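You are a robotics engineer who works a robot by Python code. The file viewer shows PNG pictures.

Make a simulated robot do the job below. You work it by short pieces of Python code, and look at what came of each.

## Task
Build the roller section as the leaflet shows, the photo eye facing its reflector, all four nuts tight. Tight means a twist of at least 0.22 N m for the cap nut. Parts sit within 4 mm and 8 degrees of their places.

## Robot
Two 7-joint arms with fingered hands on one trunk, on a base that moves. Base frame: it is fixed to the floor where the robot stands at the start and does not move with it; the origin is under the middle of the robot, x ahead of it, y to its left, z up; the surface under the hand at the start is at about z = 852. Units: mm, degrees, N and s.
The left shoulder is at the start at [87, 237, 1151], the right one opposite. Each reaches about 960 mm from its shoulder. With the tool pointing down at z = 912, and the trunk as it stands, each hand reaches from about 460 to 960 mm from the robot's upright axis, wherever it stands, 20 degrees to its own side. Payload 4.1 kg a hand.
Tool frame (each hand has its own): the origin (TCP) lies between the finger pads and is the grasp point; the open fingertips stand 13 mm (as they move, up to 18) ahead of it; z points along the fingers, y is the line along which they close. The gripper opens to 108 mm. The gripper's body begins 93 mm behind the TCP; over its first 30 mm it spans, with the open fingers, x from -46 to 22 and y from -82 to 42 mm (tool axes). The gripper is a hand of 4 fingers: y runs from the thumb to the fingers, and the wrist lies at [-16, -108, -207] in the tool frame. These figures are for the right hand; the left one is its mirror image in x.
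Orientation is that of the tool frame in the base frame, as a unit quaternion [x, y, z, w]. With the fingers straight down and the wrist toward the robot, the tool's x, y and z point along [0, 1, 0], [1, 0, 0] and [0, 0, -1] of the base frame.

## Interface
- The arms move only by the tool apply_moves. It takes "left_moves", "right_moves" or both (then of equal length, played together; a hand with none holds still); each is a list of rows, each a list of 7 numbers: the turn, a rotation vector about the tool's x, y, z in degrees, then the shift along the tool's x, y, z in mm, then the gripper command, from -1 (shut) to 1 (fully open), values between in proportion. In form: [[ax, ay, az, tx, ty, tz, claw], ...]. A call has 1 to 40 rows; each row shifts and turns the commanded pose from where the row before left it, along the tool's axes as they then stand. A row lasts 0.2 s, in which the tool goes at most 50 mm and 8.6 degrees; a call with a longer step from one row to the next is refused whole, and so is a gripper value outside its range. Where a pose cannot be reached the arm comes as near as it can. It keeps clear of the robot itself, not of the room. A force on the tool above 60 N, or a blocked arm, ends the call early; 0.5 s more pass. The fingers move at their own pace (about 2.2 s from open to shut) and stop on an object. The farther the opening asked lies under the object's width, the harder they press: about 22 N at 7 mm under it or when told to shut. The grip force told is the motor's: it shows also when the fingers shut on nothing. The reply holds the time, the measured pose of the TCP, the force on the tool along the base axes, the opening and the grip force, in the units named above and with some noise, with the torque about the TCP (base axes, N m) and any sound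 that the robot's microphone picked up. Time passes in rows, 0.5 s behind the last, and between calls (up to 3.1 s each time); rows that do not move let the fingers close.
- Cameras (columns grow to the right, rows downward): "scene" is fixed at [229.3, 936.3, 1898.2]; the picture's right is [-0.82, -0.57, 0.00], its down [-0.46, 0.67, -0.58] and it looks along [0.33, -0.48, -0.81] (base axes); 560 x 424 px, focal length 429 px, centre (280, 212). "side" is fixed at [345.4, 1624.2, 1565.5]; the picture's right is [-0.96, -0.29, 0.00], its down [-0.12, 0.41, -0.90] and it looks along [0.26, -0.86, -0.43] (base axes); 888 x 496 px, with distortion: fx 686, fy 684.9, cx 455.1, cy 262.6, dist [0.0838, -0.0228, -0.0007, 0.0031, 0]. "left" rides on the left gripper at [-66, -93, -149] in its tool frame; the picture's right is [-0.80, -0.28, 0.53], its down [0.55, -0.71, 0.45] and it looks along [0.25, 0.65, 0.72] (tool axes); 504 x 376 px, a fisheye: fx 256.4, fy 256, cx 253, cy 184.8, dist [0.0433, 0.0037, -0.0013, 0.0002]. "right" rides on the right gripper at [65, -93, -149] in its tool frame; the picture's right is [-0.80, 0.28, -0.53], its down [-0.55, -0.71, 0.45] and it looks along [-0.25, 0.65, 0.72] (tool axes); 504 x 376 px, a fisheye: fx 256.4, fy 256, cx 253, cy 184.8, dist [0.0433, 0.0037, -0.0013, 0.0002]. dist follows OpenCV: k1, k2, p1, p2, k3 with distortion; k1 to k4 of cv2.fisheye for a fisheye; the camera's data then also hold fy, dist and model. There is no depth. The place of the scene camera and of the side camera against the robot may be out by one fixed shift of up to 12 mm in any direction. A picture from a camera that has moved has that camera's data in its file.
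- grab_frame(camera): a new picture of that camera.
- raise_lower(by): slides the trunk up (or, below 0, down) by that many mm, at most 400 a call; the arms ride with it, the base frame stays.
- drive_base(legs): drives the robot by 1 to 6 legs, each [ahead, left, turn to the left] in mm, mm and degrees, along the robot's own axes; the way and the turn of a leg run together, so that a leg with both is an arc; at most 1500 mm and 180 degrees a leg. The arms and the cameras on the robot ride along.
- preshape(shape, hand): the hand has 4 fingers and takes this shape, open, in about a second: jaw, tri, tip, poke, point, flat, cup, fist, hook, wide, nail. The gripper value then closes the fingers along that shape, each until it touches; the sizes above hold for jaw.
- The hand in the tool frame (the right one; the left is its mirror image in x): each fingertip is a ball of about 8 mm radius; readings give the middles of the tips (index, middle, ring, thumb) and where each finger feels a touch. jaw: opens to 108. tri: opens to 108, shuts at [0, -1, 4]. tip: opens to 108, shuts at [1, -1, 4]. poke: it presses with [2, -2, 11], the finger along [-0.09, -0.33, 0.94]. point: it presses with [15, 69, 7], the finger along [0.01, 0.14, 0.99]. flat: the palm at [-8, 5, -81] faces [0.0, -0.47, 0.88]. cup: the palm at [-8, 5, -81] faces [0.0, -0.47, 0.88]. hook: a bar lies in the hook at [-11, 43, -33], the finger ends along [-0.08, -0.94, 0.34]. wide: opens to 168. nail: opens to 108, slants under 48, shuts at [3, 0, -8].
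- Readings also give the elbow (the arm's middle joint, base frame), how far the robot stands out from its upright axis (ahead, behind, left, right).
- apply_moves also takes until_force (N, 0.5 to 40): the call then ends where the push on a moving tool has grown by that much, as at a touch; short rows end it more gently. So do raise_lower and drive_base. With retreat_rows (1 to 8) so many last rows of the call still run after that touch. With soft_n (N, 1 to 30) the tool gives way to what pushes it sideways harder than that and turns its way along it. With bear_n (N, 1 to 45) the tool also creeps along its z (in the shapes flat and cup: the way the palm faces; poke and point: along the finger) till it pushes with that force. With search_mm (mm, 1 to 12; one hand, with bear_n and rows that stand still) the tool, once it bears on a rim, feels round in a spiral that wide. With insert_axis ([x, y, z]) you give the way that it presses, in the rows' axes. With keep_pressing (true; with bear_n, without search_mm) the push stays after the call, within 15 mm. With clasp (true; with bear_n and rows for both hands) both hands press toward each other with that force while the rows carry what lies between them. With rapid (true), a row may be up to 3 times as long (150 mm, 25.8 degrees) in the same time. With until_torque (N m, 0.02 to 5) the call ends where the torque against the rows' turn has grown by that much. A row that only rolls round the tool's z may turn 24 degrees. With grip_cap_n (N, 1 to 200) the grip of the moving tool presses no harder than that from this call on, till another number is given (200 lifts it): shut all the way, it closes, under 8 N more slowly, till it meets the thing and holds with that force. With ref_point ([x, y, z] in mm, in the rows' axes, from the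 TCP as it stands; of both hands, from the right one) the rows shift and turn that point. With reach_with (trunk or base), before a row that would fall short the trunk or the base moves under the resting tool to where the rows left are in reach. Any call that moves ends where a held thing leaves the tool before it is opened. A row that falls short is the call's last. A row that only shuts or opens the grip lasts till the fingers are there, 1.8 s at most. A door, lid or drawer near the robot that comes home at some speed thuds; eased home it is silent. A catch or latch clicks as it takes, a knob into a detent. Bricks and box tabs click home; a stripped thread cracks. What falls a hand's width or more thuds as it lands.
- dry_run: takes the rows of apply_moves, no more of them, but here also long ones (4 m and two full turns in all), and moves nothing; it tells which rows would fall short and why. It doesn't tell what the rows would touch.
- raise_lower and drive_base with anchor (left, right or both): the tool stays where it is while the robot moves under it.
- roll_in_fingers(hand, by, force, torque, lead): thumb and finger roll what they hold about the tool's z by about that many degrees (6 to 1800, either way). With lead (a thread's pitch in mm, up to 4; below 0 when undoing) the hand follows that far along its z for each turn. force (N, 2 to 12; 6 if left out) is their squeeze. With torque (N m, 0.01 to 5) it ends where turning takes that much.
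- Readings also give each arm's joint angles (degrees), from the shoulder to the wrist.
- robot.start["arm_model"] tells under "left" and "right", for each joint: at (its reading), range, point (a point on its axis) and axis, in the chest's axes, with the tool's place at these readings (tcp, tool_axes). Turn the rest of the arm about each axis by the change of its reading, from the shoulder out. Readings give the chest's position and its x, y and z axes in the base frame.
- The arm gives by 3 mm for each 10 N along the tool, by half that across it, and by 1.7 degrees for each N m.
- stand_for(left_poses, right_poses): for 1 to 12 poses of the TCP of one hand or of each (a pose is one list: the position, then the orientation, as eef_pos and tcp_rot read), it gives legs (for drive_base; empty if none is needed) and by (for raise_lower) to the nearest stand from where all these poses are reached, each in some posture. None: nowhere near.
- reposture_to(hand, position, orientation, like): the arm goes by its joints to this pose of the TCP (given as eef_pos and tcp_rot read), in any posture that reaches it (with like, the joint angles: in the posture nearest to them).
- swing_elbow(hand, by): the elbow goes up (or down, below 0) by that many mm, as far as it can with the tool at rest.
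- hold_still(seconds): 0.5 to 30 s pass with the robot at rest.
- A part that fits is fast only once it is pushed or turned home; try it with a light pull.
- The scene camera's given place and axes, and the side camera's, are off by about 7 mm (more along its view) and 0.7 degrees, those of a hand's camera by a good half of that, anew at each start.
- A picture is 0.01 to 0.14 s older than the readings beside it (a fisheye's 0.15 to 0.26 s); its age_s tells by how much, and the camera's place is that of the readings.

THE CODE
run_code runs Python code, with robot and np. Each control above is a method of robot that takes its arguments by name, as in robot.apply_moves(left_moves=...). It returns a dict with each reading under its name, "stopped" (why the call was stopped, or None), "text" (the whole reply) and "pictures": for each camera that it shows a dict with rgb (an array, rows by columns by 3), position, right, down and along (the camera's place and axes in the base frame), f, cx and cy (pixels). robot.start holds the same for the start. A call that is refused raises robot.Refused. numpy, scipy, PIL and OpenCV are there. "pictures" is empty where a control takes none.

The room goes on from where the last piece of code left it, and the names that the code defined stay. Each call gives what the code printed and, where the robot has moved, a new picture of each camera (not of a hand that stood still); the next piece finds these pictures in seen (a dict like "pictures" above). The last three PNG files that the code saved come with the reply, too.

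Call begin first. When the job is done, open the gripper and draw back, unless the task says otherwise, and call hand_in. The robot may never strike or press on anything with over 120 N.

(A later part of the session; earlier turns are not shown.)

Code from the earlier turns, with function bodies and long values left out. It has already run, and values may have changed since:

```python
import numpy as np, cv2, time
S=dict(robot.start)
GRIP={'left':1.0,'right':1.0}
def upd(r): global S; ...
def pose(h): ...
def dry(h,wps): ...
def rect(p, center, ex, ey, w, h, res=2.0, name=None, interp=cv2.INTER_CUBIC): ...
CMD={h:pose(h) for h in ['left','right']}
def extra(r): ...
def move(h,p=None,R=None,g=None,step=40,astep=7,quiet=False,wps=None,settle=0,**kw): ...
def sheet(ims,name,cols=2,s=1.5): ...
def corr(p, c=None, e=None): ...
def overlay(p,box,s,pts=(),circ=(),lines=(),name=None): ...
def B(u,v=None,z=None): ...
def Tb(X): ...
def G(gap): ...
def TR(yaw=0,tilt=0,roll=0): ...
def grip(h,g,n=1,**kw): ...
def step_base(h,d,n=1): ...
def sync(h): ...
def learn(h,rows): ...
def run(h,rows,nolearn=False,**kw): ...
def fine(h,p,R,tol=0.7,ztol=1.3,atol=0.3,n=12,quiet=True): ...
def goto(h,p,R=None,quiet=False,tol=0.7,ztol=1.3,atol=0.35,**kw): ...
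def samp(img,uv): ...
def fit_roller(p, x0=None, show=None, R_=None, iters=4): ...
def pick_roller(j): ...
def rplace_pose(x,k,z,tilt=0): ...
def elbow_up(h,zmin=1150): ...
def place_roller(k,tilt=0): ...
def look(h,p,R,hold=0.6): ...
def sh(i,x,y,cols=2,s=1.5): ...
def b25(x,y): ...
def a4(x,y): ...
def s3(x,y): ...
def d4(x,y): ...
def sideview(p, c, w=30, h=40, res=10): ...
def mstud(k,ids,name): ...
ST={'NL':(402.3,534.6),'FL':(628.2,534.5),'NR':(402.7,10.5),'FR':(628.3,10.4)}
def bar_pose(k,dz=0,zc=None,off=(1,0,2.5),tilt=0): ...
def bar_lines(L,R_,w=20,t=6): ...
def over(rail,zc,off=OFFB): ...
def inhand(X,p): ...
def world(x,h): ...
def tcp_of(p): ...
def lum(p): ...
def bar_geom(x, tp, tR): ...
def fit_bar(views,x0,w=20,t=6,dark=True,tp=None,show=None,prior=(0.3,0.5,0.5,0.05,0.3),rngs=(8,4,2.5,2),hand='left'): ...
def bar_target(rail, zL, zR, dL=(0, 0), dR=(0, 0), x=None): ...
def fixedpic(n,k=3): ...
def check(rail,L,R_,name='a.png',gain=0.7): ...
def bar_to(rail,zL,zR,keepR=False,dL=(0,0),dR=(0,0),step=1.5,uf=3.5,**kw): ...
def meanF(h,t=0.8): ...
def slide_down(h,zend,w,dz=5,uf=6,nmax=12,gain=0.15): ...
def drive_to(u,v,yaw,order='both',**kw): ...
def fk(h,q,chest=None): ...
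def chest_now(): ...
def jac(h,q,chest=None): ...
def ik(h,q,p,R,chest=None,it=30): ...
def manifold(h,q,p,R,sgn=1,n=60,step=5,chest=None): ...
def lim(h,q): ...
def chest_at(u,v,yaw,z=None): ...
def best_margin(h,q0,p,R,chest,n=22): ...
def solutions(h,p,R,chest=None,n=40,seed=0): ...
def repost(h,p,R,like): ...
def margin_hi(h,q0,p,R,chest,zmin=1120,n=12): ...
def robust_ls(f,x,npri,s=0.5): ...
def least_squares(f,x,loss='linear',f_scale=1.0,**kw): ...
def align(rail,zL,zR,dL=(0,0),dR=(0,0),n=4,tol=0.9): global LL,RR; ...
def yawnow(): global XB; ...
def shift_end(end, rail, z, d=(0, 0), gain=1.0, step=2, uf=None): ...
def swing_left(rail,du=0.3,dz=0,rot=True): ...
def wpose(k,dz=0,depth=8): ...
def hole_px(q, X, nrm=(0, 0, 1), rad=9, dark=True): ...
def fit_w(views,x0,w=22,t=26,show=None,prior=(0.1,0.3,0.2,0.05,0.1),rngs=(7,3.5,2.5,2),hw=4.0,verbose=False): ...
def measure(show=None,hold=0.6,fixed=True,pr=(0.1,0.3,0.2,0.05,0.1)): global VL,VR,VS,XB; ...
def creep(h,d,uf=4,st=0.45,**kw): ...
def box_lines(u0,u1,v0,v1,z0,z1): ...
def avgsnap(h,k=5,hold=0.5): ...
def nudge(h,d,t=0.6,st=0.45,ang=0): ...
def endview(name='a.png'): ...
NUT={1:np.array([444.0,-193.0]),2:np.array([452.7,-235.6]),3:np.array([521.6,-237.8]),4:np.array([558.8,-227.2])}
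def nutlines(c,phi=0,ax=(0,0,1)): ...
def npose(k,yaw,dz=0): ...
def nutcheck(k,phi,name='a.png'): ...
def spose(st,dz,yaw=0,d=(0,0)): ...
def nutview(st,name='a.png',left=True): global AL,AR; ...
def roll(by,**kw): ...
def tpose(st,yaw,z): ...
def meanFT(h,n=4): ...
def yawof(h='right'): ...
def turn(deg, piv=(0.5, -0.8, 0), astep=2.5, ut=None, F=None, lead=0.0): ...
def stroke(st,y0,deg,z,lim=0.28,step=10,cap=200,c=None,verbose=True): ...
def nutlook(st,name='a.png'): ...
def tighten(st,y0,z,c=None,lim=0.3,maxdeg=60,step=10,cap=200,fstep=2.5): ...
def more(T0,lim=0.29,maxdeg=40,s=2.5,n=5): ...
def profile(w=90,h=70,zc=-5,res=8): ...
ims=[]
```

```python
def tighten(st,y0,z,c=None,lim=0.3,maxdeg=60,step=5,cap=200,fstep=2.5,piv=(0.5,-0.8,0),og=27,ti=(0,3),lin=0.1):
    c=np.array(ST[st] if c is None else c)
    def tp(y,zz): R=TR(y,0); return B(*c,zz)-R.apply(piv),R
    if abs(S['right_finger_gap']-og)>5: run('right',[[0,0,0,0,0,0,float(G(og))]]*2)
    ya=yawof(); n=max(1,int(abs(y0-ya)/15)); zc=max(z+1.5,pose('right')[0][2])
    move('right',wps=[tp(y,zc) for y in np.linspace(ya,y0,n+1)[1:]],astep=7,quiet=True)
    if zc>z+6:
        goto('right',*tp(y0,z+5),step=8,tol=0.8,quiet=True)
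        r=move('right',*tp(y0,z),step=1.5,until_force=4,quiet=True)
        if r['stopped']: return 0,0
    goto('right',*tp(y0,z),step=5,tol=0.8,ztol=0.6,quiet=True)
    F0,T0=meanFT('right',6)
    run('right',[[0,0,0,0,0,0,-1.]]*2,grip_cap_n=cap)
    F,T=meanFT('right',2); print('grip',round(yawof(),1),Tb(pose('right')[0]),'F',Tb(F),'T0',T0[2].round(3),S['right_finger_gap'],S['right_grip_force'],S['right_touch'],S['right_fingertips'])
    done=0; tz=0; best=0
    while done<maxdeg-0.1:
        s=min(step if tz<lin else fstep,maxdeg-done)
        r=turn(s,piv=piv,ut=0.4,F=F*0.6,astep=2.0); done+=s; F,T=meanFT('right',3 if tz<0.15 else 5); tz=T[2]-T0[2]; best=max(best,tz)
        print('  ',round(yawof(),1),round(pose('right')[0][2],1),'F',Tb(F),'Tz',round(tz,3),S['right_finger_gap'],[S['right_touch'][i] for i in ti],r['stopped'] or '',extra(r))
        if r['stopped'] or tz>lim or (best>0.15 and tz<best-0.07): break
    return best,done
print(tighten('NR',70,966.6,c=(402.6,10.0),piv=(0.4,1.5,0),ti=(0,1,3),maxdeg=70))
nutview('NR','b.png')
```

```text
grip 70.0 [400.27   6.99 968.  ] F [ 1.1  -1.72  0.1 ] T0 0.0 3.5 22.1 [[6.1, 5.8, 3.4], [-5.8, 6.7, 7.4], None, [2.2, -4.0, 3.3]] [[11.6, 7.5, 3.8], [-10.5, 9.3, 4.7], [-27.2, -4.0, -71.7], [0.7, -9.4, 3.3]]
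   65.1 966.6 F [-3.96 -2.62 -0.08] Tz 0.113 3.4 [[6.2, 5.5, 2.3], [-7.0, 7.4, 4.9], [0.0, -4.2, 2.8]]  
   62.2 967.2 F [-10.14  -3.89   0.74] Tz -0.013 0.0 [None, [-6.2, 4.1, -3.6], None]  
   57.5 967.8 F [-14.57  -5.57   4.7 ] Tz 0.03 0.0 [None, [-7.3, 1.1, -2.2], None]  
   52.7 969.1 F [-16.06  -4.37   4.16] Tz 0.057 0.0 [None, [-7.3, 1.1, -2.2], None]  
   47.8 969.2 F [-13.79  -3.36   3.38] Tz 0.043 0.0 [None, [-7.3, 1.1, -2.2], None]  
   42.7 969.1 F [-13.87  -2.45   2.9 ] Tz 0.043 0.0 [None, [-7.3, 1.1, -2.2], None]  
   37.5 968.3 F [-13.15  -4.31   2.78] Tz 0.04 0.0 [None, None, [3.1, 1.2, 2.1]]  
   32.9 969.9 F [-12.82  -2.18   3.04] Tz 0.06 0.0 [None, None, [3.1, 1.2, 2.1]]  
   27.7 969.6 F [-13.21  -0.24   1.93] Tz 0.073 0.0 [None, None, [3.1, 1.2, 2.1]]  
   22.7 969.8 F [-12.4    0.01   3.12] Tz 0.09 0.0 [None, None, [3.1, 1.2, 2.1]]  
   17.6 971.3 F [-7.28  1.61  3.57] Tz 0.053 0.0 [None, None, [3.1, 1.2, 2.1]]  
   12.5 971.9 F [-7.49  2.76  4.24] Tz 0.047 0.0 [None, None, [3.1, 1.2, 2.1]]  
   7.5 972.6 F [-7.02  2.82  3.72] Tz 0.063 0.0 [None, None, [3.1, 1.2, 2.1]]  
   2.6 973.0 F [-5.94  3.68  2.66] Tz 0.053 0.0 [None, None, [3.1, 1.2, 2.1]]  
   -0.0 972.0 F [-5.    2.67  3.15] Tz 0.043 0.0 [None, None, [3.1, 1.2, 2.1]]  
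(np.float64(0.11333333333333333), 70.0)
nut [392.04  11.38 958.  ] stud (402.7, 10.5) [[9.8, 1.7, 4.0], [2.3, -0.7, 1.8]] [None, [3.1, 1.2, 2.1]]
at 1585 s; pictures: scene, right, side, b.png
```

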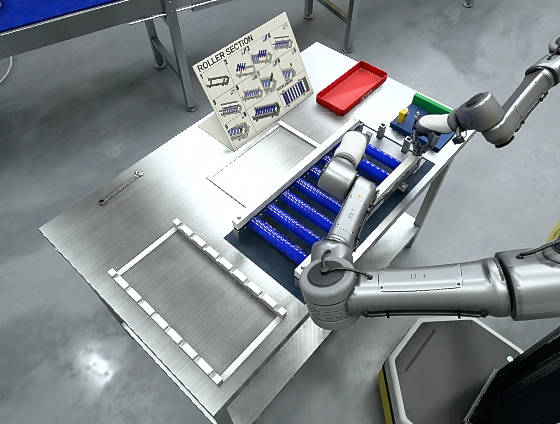

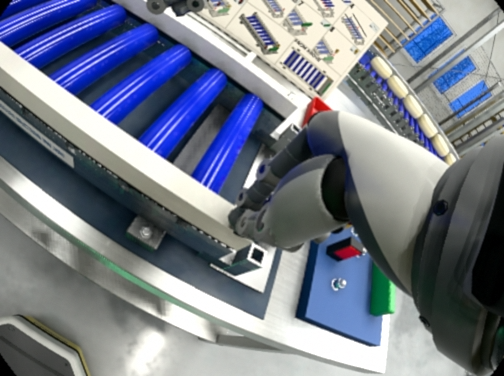

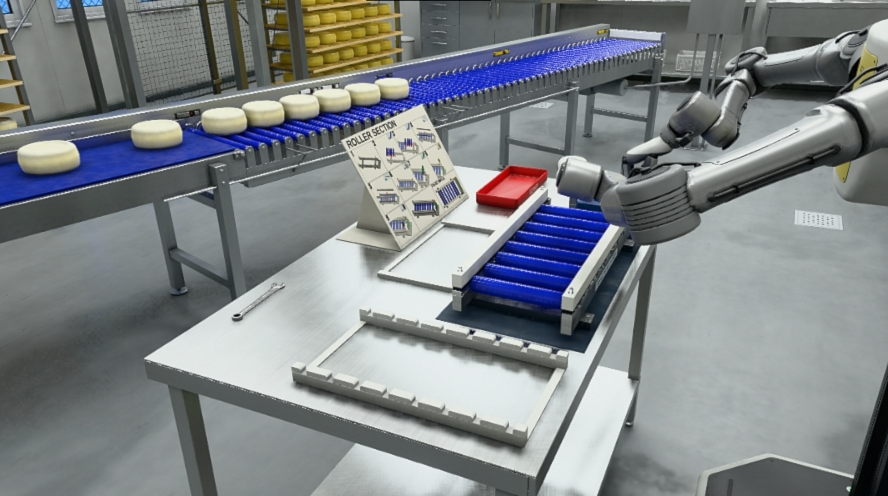

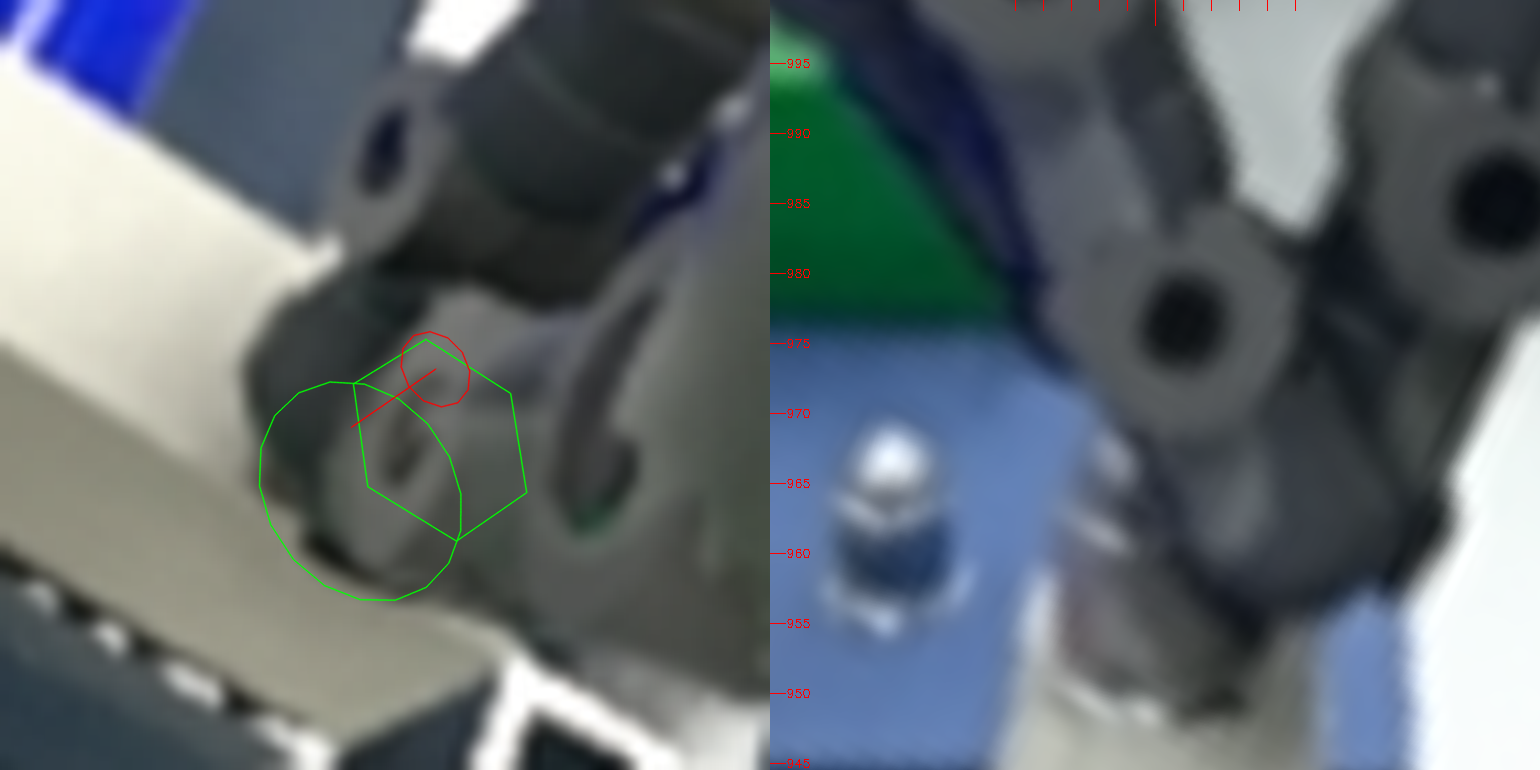

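```python
p,R=CMD['right']; move('right',p+[0,0,30],R,step=4)
r=upd(robot.preshape(shape='nail',hand='right')); GRIP['right']=1
run('right',[[0,0,0,0,0,0,float(G(25))]]*2)
move('right',*tpose('NR',0,995),step=8,quiet=True)
nutlook('NR')
```

```text
right t=1585.9 pos=[390.4 -44.6 983.5] eul=[ 0.16  0.01 -8.03] F=[-0.2, 0.4, 0.3] T=[0.04, 0.0, 0.0] gap=0.0 gf=12.5 elb=[ 153. -359. 1230.] stop=stopped in row 5 (right hand): the held thing left the tool; the commanded pose is now the measured one stopped in row 5 (right hand): the held thing left the tool; the commanded pose is now the measured one
[ 301.84   71.   1150.4 ] [ 389.61  288.76 1075.46]
at 1590 s; pictures: scene, right, side, a.png
```

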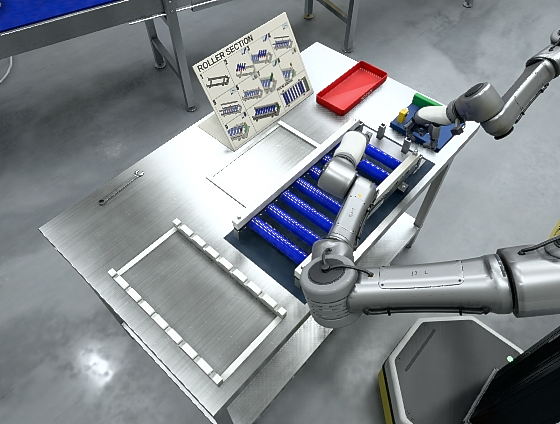

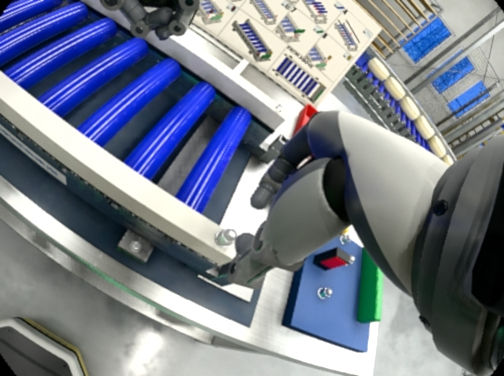

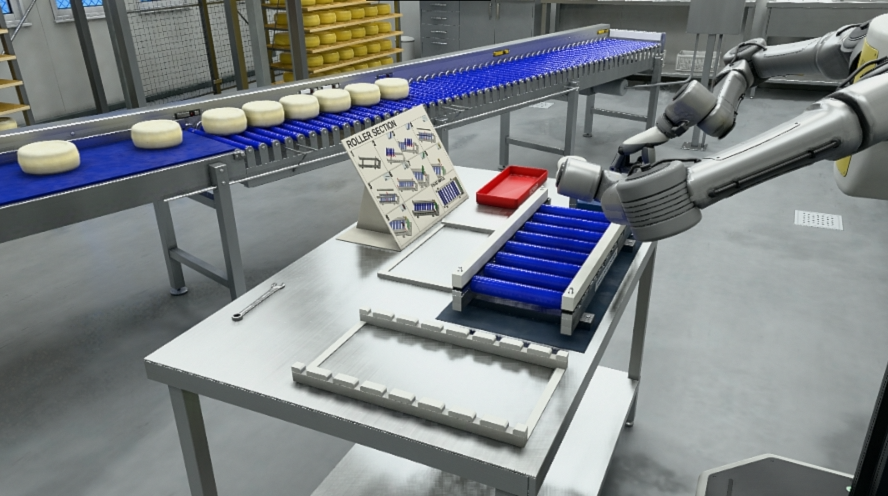

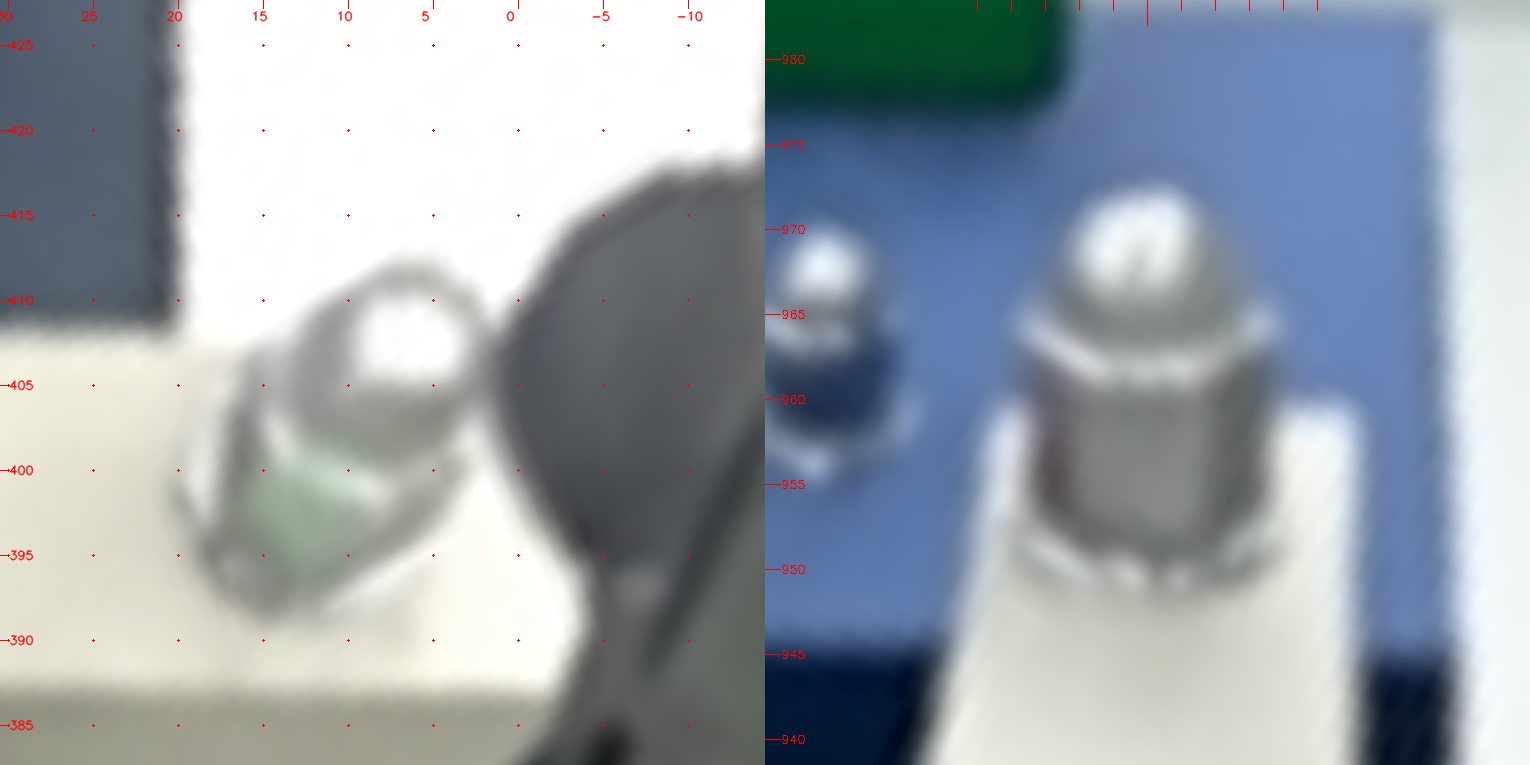

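```python
def turnloop(T0,piv,lim=0.3,maxdeg=60,step=5,fstep=2.5,lin=0.1,ti=(0,3),fg=0.6,fmax=7):
    F,T=meanFT('right',2); done=0; tz=0; best=0
    print('grip',round(yawof(),1),Tb(pose('right')[0]),'F',Tb(F),'T0',round(T0,3),S['right_finger_gap'],S['right_grip_force'],[S['right_touch'][i] for i in ti],[S['right_fingertips'][i] for i in ti])
    while done<maxdeg-0.1:
        s=min(step if tz<lin else fstep,maxdeg-done)
        r=turn(s,piv=piv,ut=0.4,F=F*fg,astep=2.0); done+=s; F,T=meanFT('right',3 if tz<0.15 else 5); tz=T[2]-T0; best=max(best,tz)
        print('  ',round(yawof(),1),round(pose('right')[0][2],1),'F',Tb(F),'Tz',round(tz,3),S['right_finger_gap'],S['right_grip_force'],[S['right_touch'][i] for i in ti],r['stopped'] or '',extra(r))
        if r['stopped'] or tz>lim or (best>0.15 and tz<best-0.07) or np.linalg.norm(F)>fmax or S['right_finger_gap']<0.6: break
    return best,done
piv=(1.8,-0.4,0); c=np.array([402.6,10.0])
def tp(y,zz): R=TR(y,0); return B(*c,zz)-R.apply(piv),R
move('right',wps=[tp(y,985) for y in (20,40,60,80)],astep=7,quiet=True)
move('right',*tp(80,960),step=5,until_force=3,quiet=True); goto('right',*tp(80,960),tol=0.9)
r=creep('right',[0,0,-9],uf=2.5); print(S['right_touch'],Tb(pose('right')[0]))
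nutview('NR','b.png')
```

```text
goto right True T [404.36  10.37 959.6 ] err [ 0.05 -0.3   0.4 ] [-0.1   0.13 -0.21] elb [ 182. -349. 1374.] gap 24.9 tries 1
 creep [403.62   9.87 953.7 ] stopped in row 17 (right hand): the force on the tool changed by as much as was asked; the commanded pose now lies on the row's line, as far along as the tool got [0.1, 0.1, 0.4]
[[5.3, 18.2, 1.1], None, None, None] [403.62   9.87 953.7 ]
nut [403.29  10.74 939.7 ] stud (402.7, 10.5) [[0.8, 21.3, -8.4], [-0.3, -21.4, -8.9]] [[5.1, 17.5, 1.3], None]
at 1601 s; pictures: scene, right, side, b.png
```

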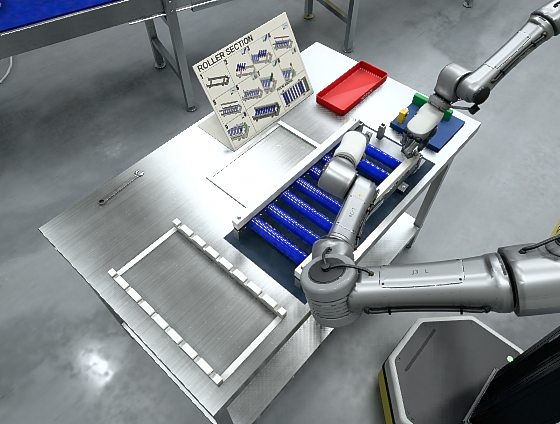

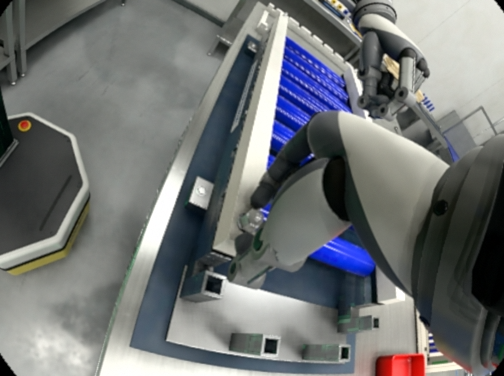

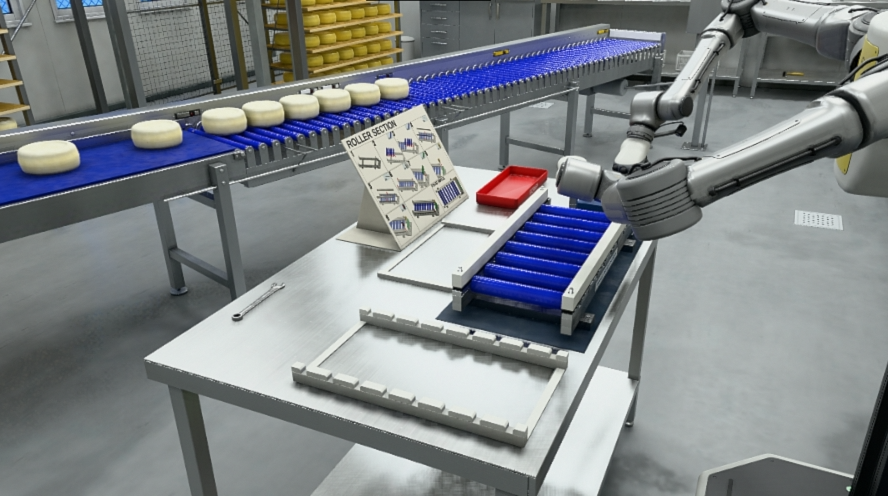

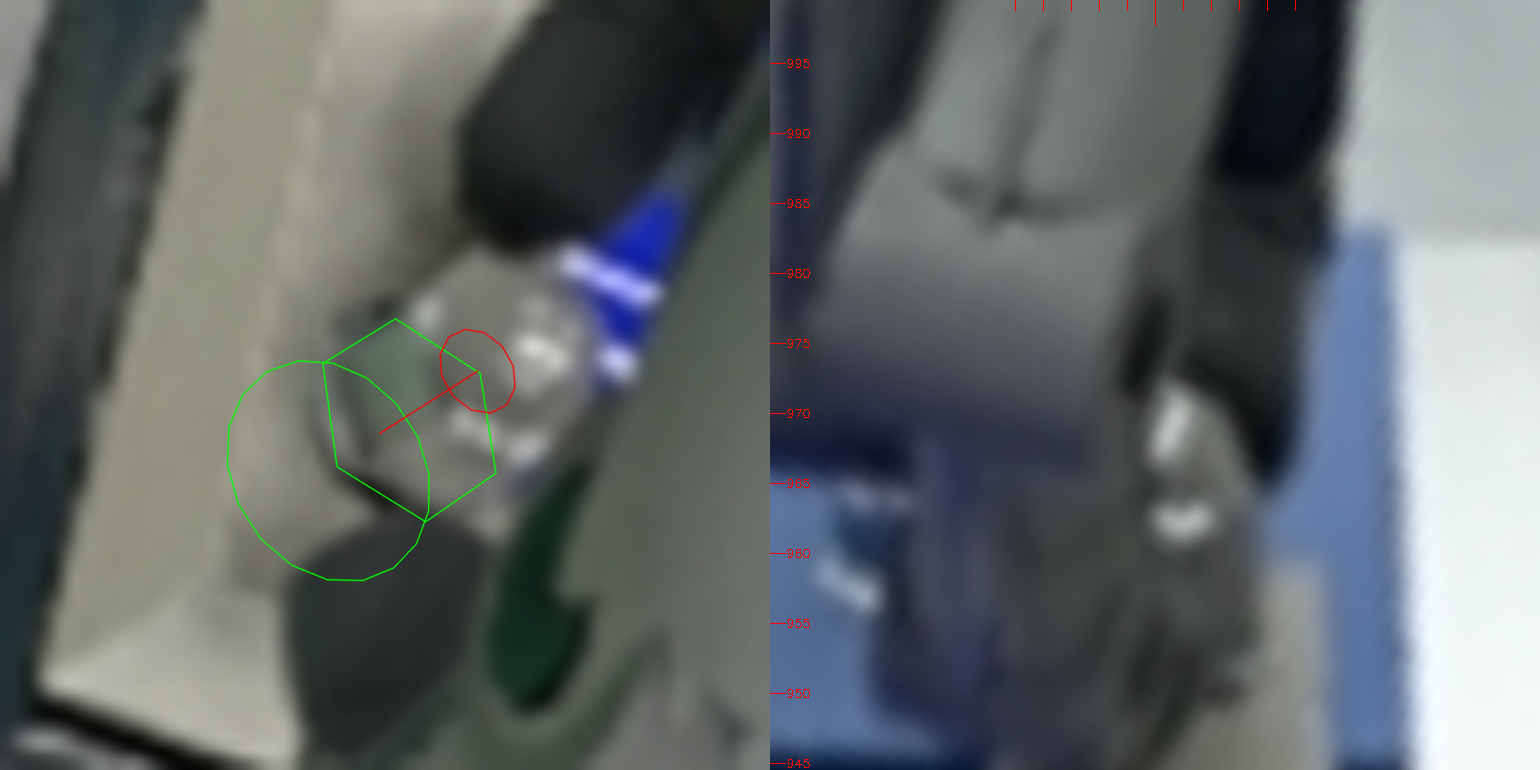

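```python
nudge('right',(0,0,0.9))
turn(-12,piv=piv,astep=3)
F0,T0=meanFT('right',6)
run('right',[[0,0,0,0,0,0,-1.]]*2,grip_cap_n=200)
print(turnloop(T0[2],piv,maxdeg=60,step=4,fstep=3))
nutview('NR','b.png')
```

```text
nudge (0, 0, 0.9) [404.52   9.89 954.6 ] F [0.3  0.19 0.11] [-0.01, 0.04, -0.03]
grip 92.1 [405.06  11.17 954.7 ] F [0.69 0.5  0.47] T0 -0.007 9.0 21.8 [[1.6, 8.1, -1.2], [0.2, -7.2, -5.9]] [[2.9, 11.9, -6.9], [1.5, -12.6, -9.2]]
   88.5 954.7 F [0.48 1.02 0.02] Tz 0.027 9.0 22.2 [[2.3, 8.9, -2.1], [0.4, -6.9, -5.7]]  
   84.4 954.6 F [0.61 1.97 0.07] Tz 0.05 8.8 21.7 [[2.4, 6.0, -5.9], [0.6, -7.1, -7.9]]  
   80.5 954.8 F [-0.22  1.78 -0.09] Tz 0.113 8.2 21.9 [[2.1, 6.5, -6.0], [2.2, -7.4, -9.0]]  
   77.3 955.0 F [ 2.51 -0.96  0.04] Tz 0.14 7.9 22.2 [[0.9, 5.8, -4.4], [3.3, -6.5, -8.5]]  
   74.5 954.1 F [-0.    1.18  0.09] Tz 0.163 7.8 22.1 [[0.3, 7.5, -5.6], [2.9, -7.4, -9.4]]  
   71.2 954.1 F [ 0.54  0.68 -0.08] Tz 0.179 8.6 22.3 [[1.3, 6.1, -4.8], [2.5, -7.2, -8.8]]  
   68.3 954.1 F [ 0.44  0.82 -0.09] Tz 0.189 8.5 22.0 [[0.9, 6.4, -5.6], [3.5, -7.1, -8.9]]  
   65.5 953.9 F [1.56 0.7  2.41] Tz 0.209 8.9 21.4 [[1.4, 7.5, -4.7], [2.9, -7.7, -8.3]]  
   62.5 954.0 F [ 1.63  1.12 -0.01] Tz 0.199 8.8 22.1 [[1.2, 7.1, -5.3], [2.5, -7.8, -8.2]]  
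   59.6 954.1 F [ 0.5   1.04 -0.04] Tz 0.213 9.0 22.3 [[1.4, 7.4, -5.4], [2.1, -8.6, -8.4]]  
   56.5 954.1 F [ 0.71  1.25 -0.09] Tz 0.181 9.0 21.6 [[0.5, 8.1, -4.1], [3.1, -7.9, -9.5]]  
   53.5 954.0 F [-2.52 -0.25 -0.  ] Tz 0.165 9.3 21.9 [[1.5, 6.2, -6.3], [2.3, -8.4, -8.7]]  
   50.3 955.1 F [-1.57  1.36  0.03] Tz 0.107 9.1 22.4 [[1.7, 6.6, -4.7], [1.3, -8.1, -8.7]]  
(np.float64(0.21266666666666667), 42)
nut [403.21  11.46 941.1 ] stud (402.7, 10.5) [[2.9, 11.1, -7.5], [1.3, -13.4, -9.7]] [[1.0, 6.3, -5.1], [0.9, -8.4, -8.6]]
at 1650 s; pictures: scene, right, side, b.png
```

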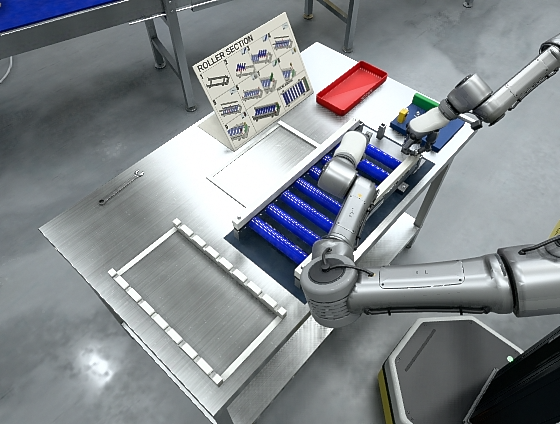

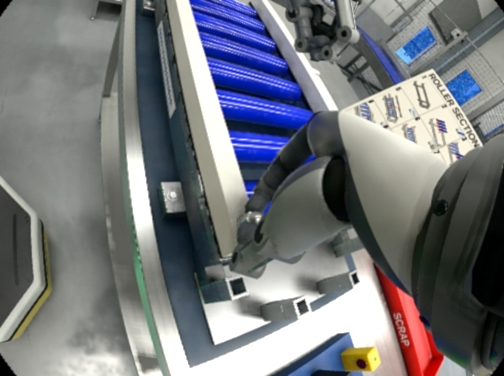

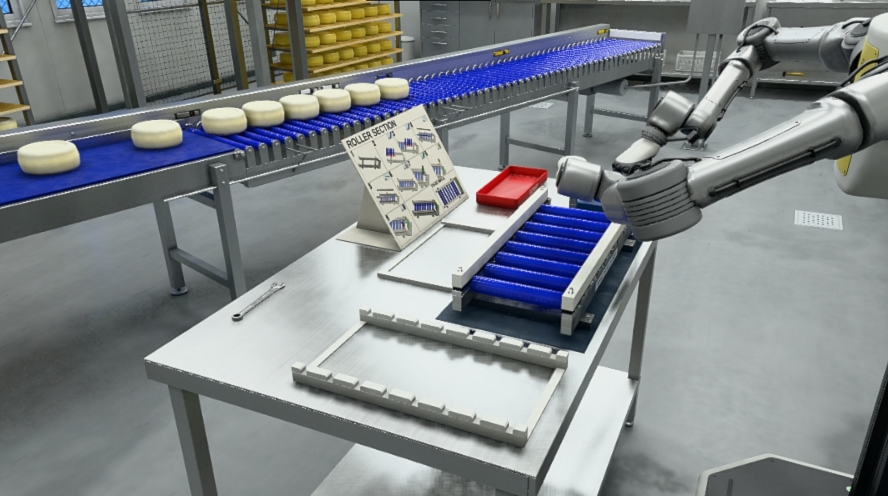

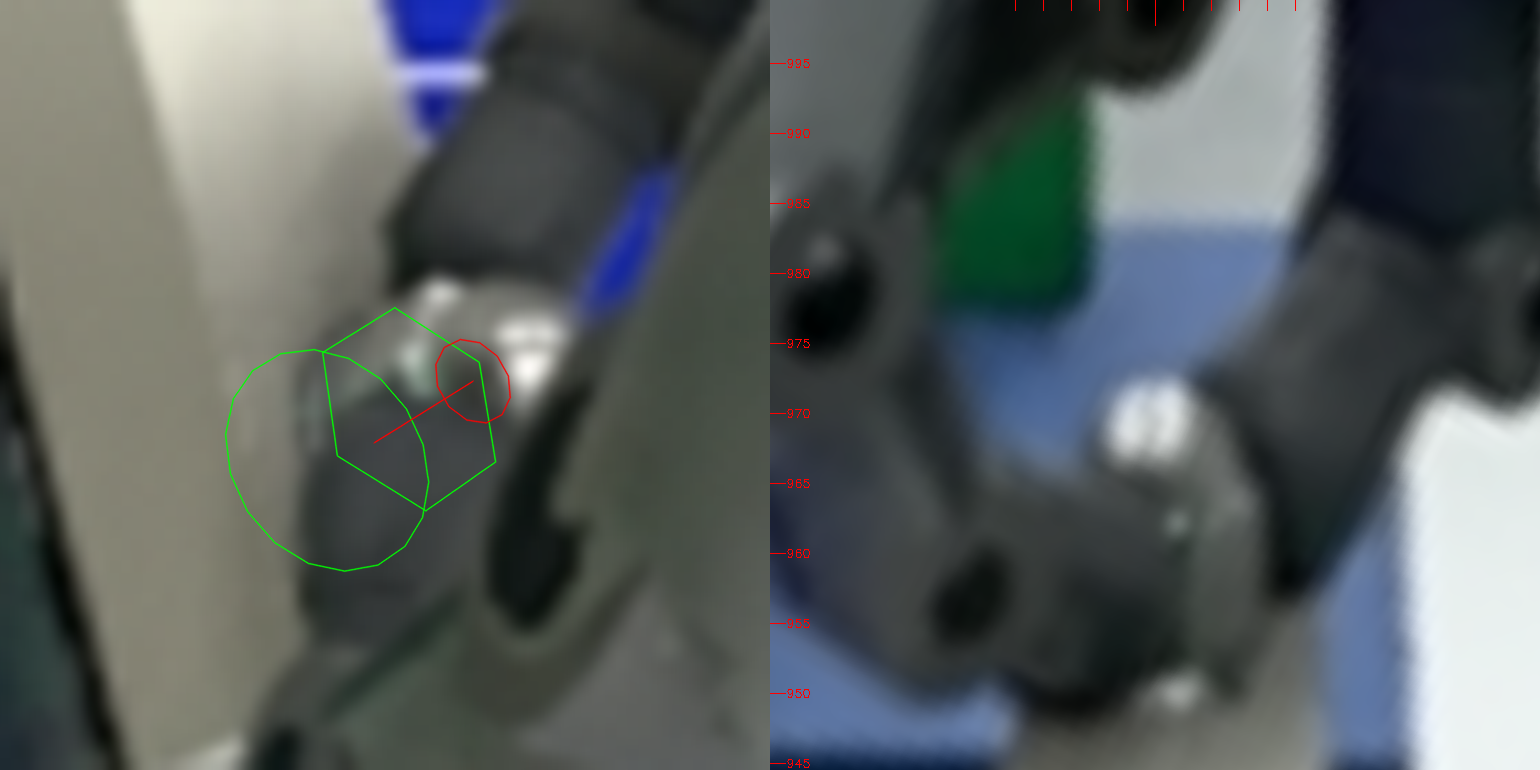

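```python
run('right',[[0,0,0,0,0,0,float(G(25))]]*2)
p,R=CMD['right']; move('right',p+[0,0,45],R,step=6,quiet=True)
move('right',wps=[(B(402,10,1010),TR(y,0)) for y in (30,0)],astep=7,quiet=True)
r=upd(robot.preshape(shape='tip',hand='right')); GRIP['right']=1
run('right',[[0,0,0,0,0,0,float(G(21))]]*2)
nutlook('NR','b.png')
ZP=871.6; PIN=np.array([0.8,0.2,0])
p,R=npose(1,-40,32); print(dry('right',[(B(440,-120,1030),TR(-20,0)),(p+[0,0,60],R),(p,R),(p-[0,0,34],R)]))
move('right',wps=[(B(440,-120,1030),TR(-20,0)),(p+[0,0,60],R)],quiet=True)
goto('right',p,R,step=15)
nutcheck(1,20); print(S['right_joint angles'])
```

```text
[ 298.44   73.02 1162.68] [ 389.61  288.76 1075.56]
every row is in reach
right fingertips at the last pose, as now bent (base frame): [[426.0, -264.0, 880.0], [404.0, -254.0, 935.0], [388.0, -263.0, 944.0], [400.0, -238.0, 881.0]]
goto right True T [ 442.91 -193.4   917.1 ] err [ 0.41 -0.14  0.5 ] [ 0.19 -0.17 -0.01] elb [  86. -392. 1245.] gap 21.3 tries 0
[45.4, 71.6, -79.3, 120.1, 25.5, -78.2, 116.2]
at 1663 s; pictures: scene, right, side, b.png, a.png
```

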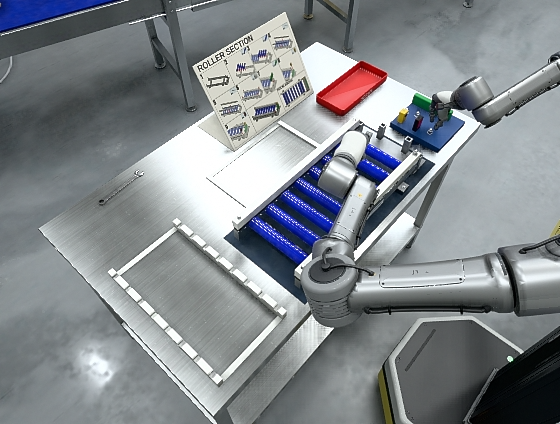

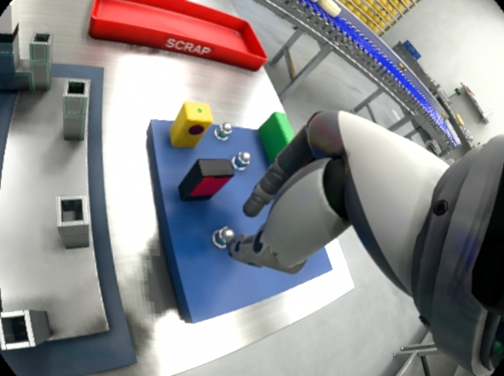

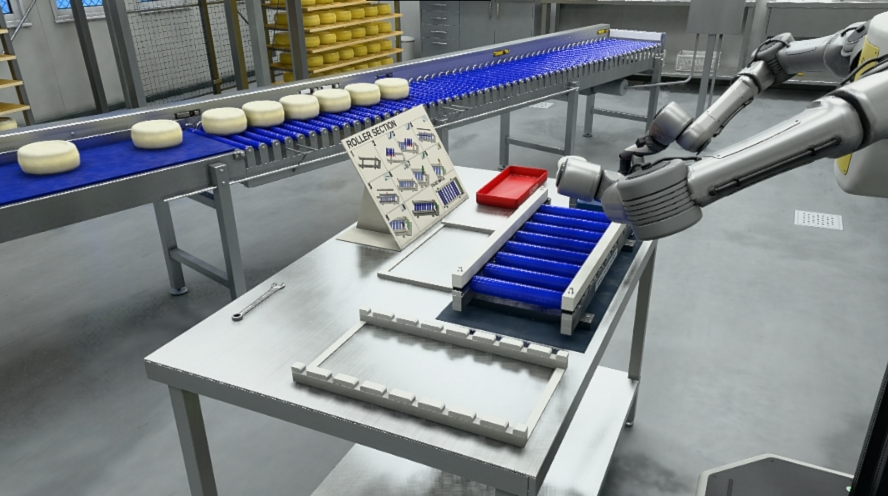

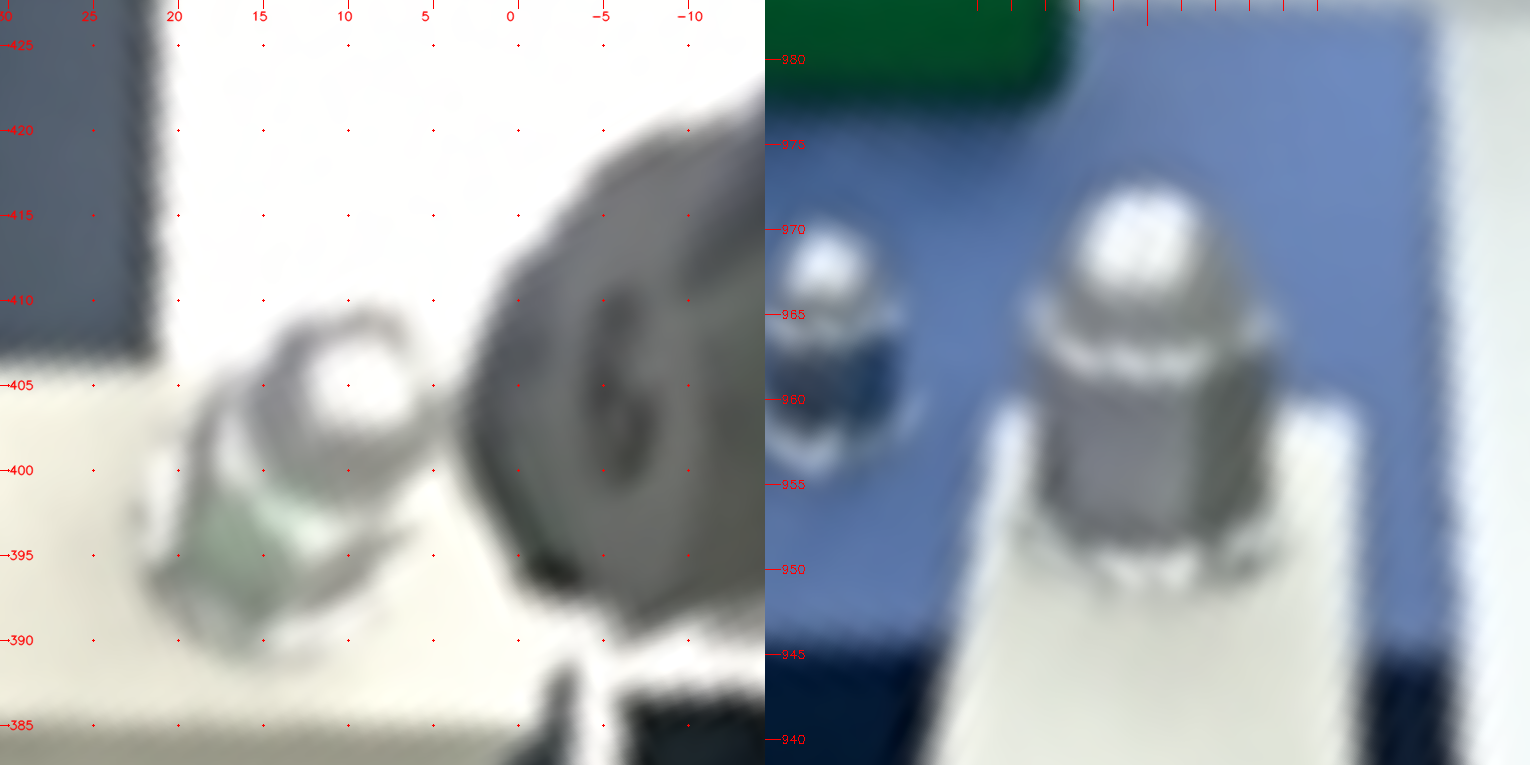

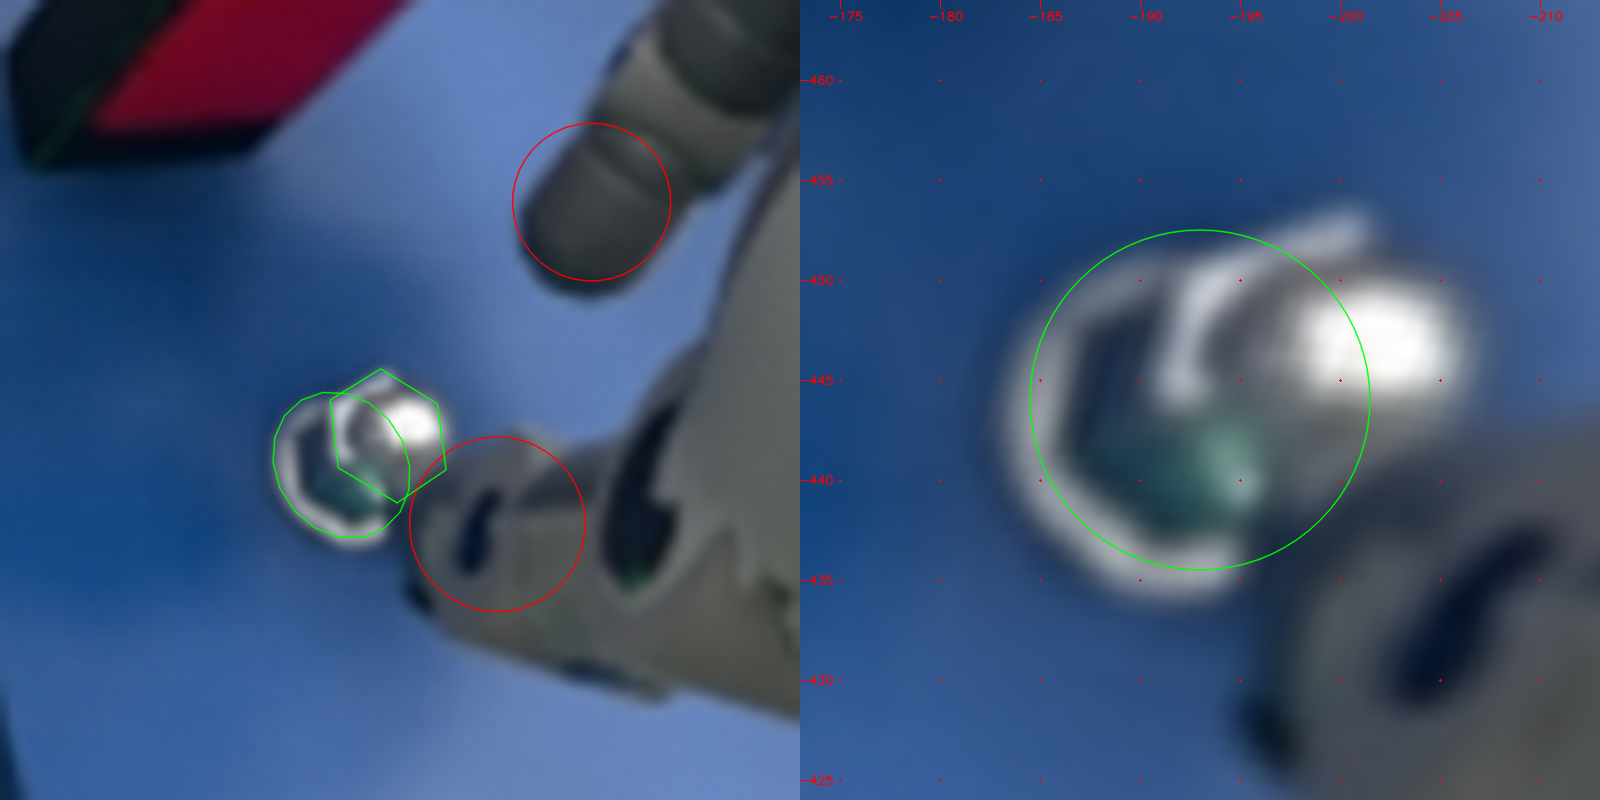

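```python
def nut_down(k,yaw,phi):
    p,R=npose(k,yaw,7)
    r=move('right',p,R,step=4,until_force=3,quiet=True)
    if r['stopped']: return False
    goto('right',p,R,tol=0.7)
    r=creep('right',[0,0,-11],uf=2.5,st=0.45)
    print(Tb(meanF('right')),S['right_touch'],Tb(pose('right')[0]),Tb(npose(k,yaw)[0]))
    nutcheck(k,phi); return abs(pose('right')[0][2]-(ZP+13))<2.6
def nut_up(name='b.png'):
    grip('right',-1,3,grip_cap_n=8)
    p,R=CMD['right']; move('right',wps=[(p+[0,0,16],R),(p+[0,0,70],R)],step=8)
    print(Tb(meanF('right')),S['right_touch'],S['right_fingertips'],S['right_finger_gap'])
    a=avgsnap('right',3); q=corr(a); pr,Rr=pose('right')
    overlay(q,(205,190,285,270),10,lines=[(q,l,(0,255,0)) for l in nutlines(pr+Rr.apply([0.4,0.8,13.3]),yawof())],name=name)
NUT[1]=np.array([443.6,-193.1])
ok=nut_down(1,-40,20); print(ok)
if ok: nut_up()
```

```text
goto right True T [ 443.47 -193.83  892.6 ] err [-0.5   0.31  0.  ] [ 0.19 -0.17  0.1 ] elb [  90. -388. 1233.] gap 21.3 tries 0
 creep [ 442.97 -193.9   886.  ] stopped in row 21 (right hand): the force on the tool changed by as much as was asked; the commanded pose now lies on the row's line, as far along as the tool got [0.8, -0.1, 0.0]
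[0.08 0.32 0.6 ] [[2.8, 19.8, 12.6], None, None, None] [ 443.33 -193.55  885.1 ] [ 442.93 -193.58  885.6 ]
True
right t=1672.7 pos=[ 413.4 -251.2  885.1] eul=[ -0.26  -0.02 -47.8 ] F=[-0.3, -0.6, 1.3] T=[0.0, -0.03, 0.02] gap=9.5 gf=8.0 elb=[  90. -390. 1228.] stop=None [[0.9, 10.7, 4.1], [-8.9, -4.2, -57.1], [-28.2, -7.1, -65.0], [0.3, -13.0, 3.1]] 
right t=1675.0 pos=[ 413.7 -251.1  955.1] eul=[ -0.26  -0.02 -47.8 ] F=[-0.6, 0.5, 0.2] T=[0.01, 0.0, -0.05] gap=9.7 gf=7.9 elb=[  82. -399. 1268.] stop=None 
[ 0.24  0.03 -0.13] [[0.6, 6.1, 3.5], None, None, [0.0, -6.8, 2.5]] [[0.9, 10.7, 4.1], [-9.2, -1.3, -63.4], [-27.8, -3.7, -71.8], [0.3, -13.0, 3.1]] 8.8
at 1676 s; pictures: scene, right, side, a.png, b.png
```

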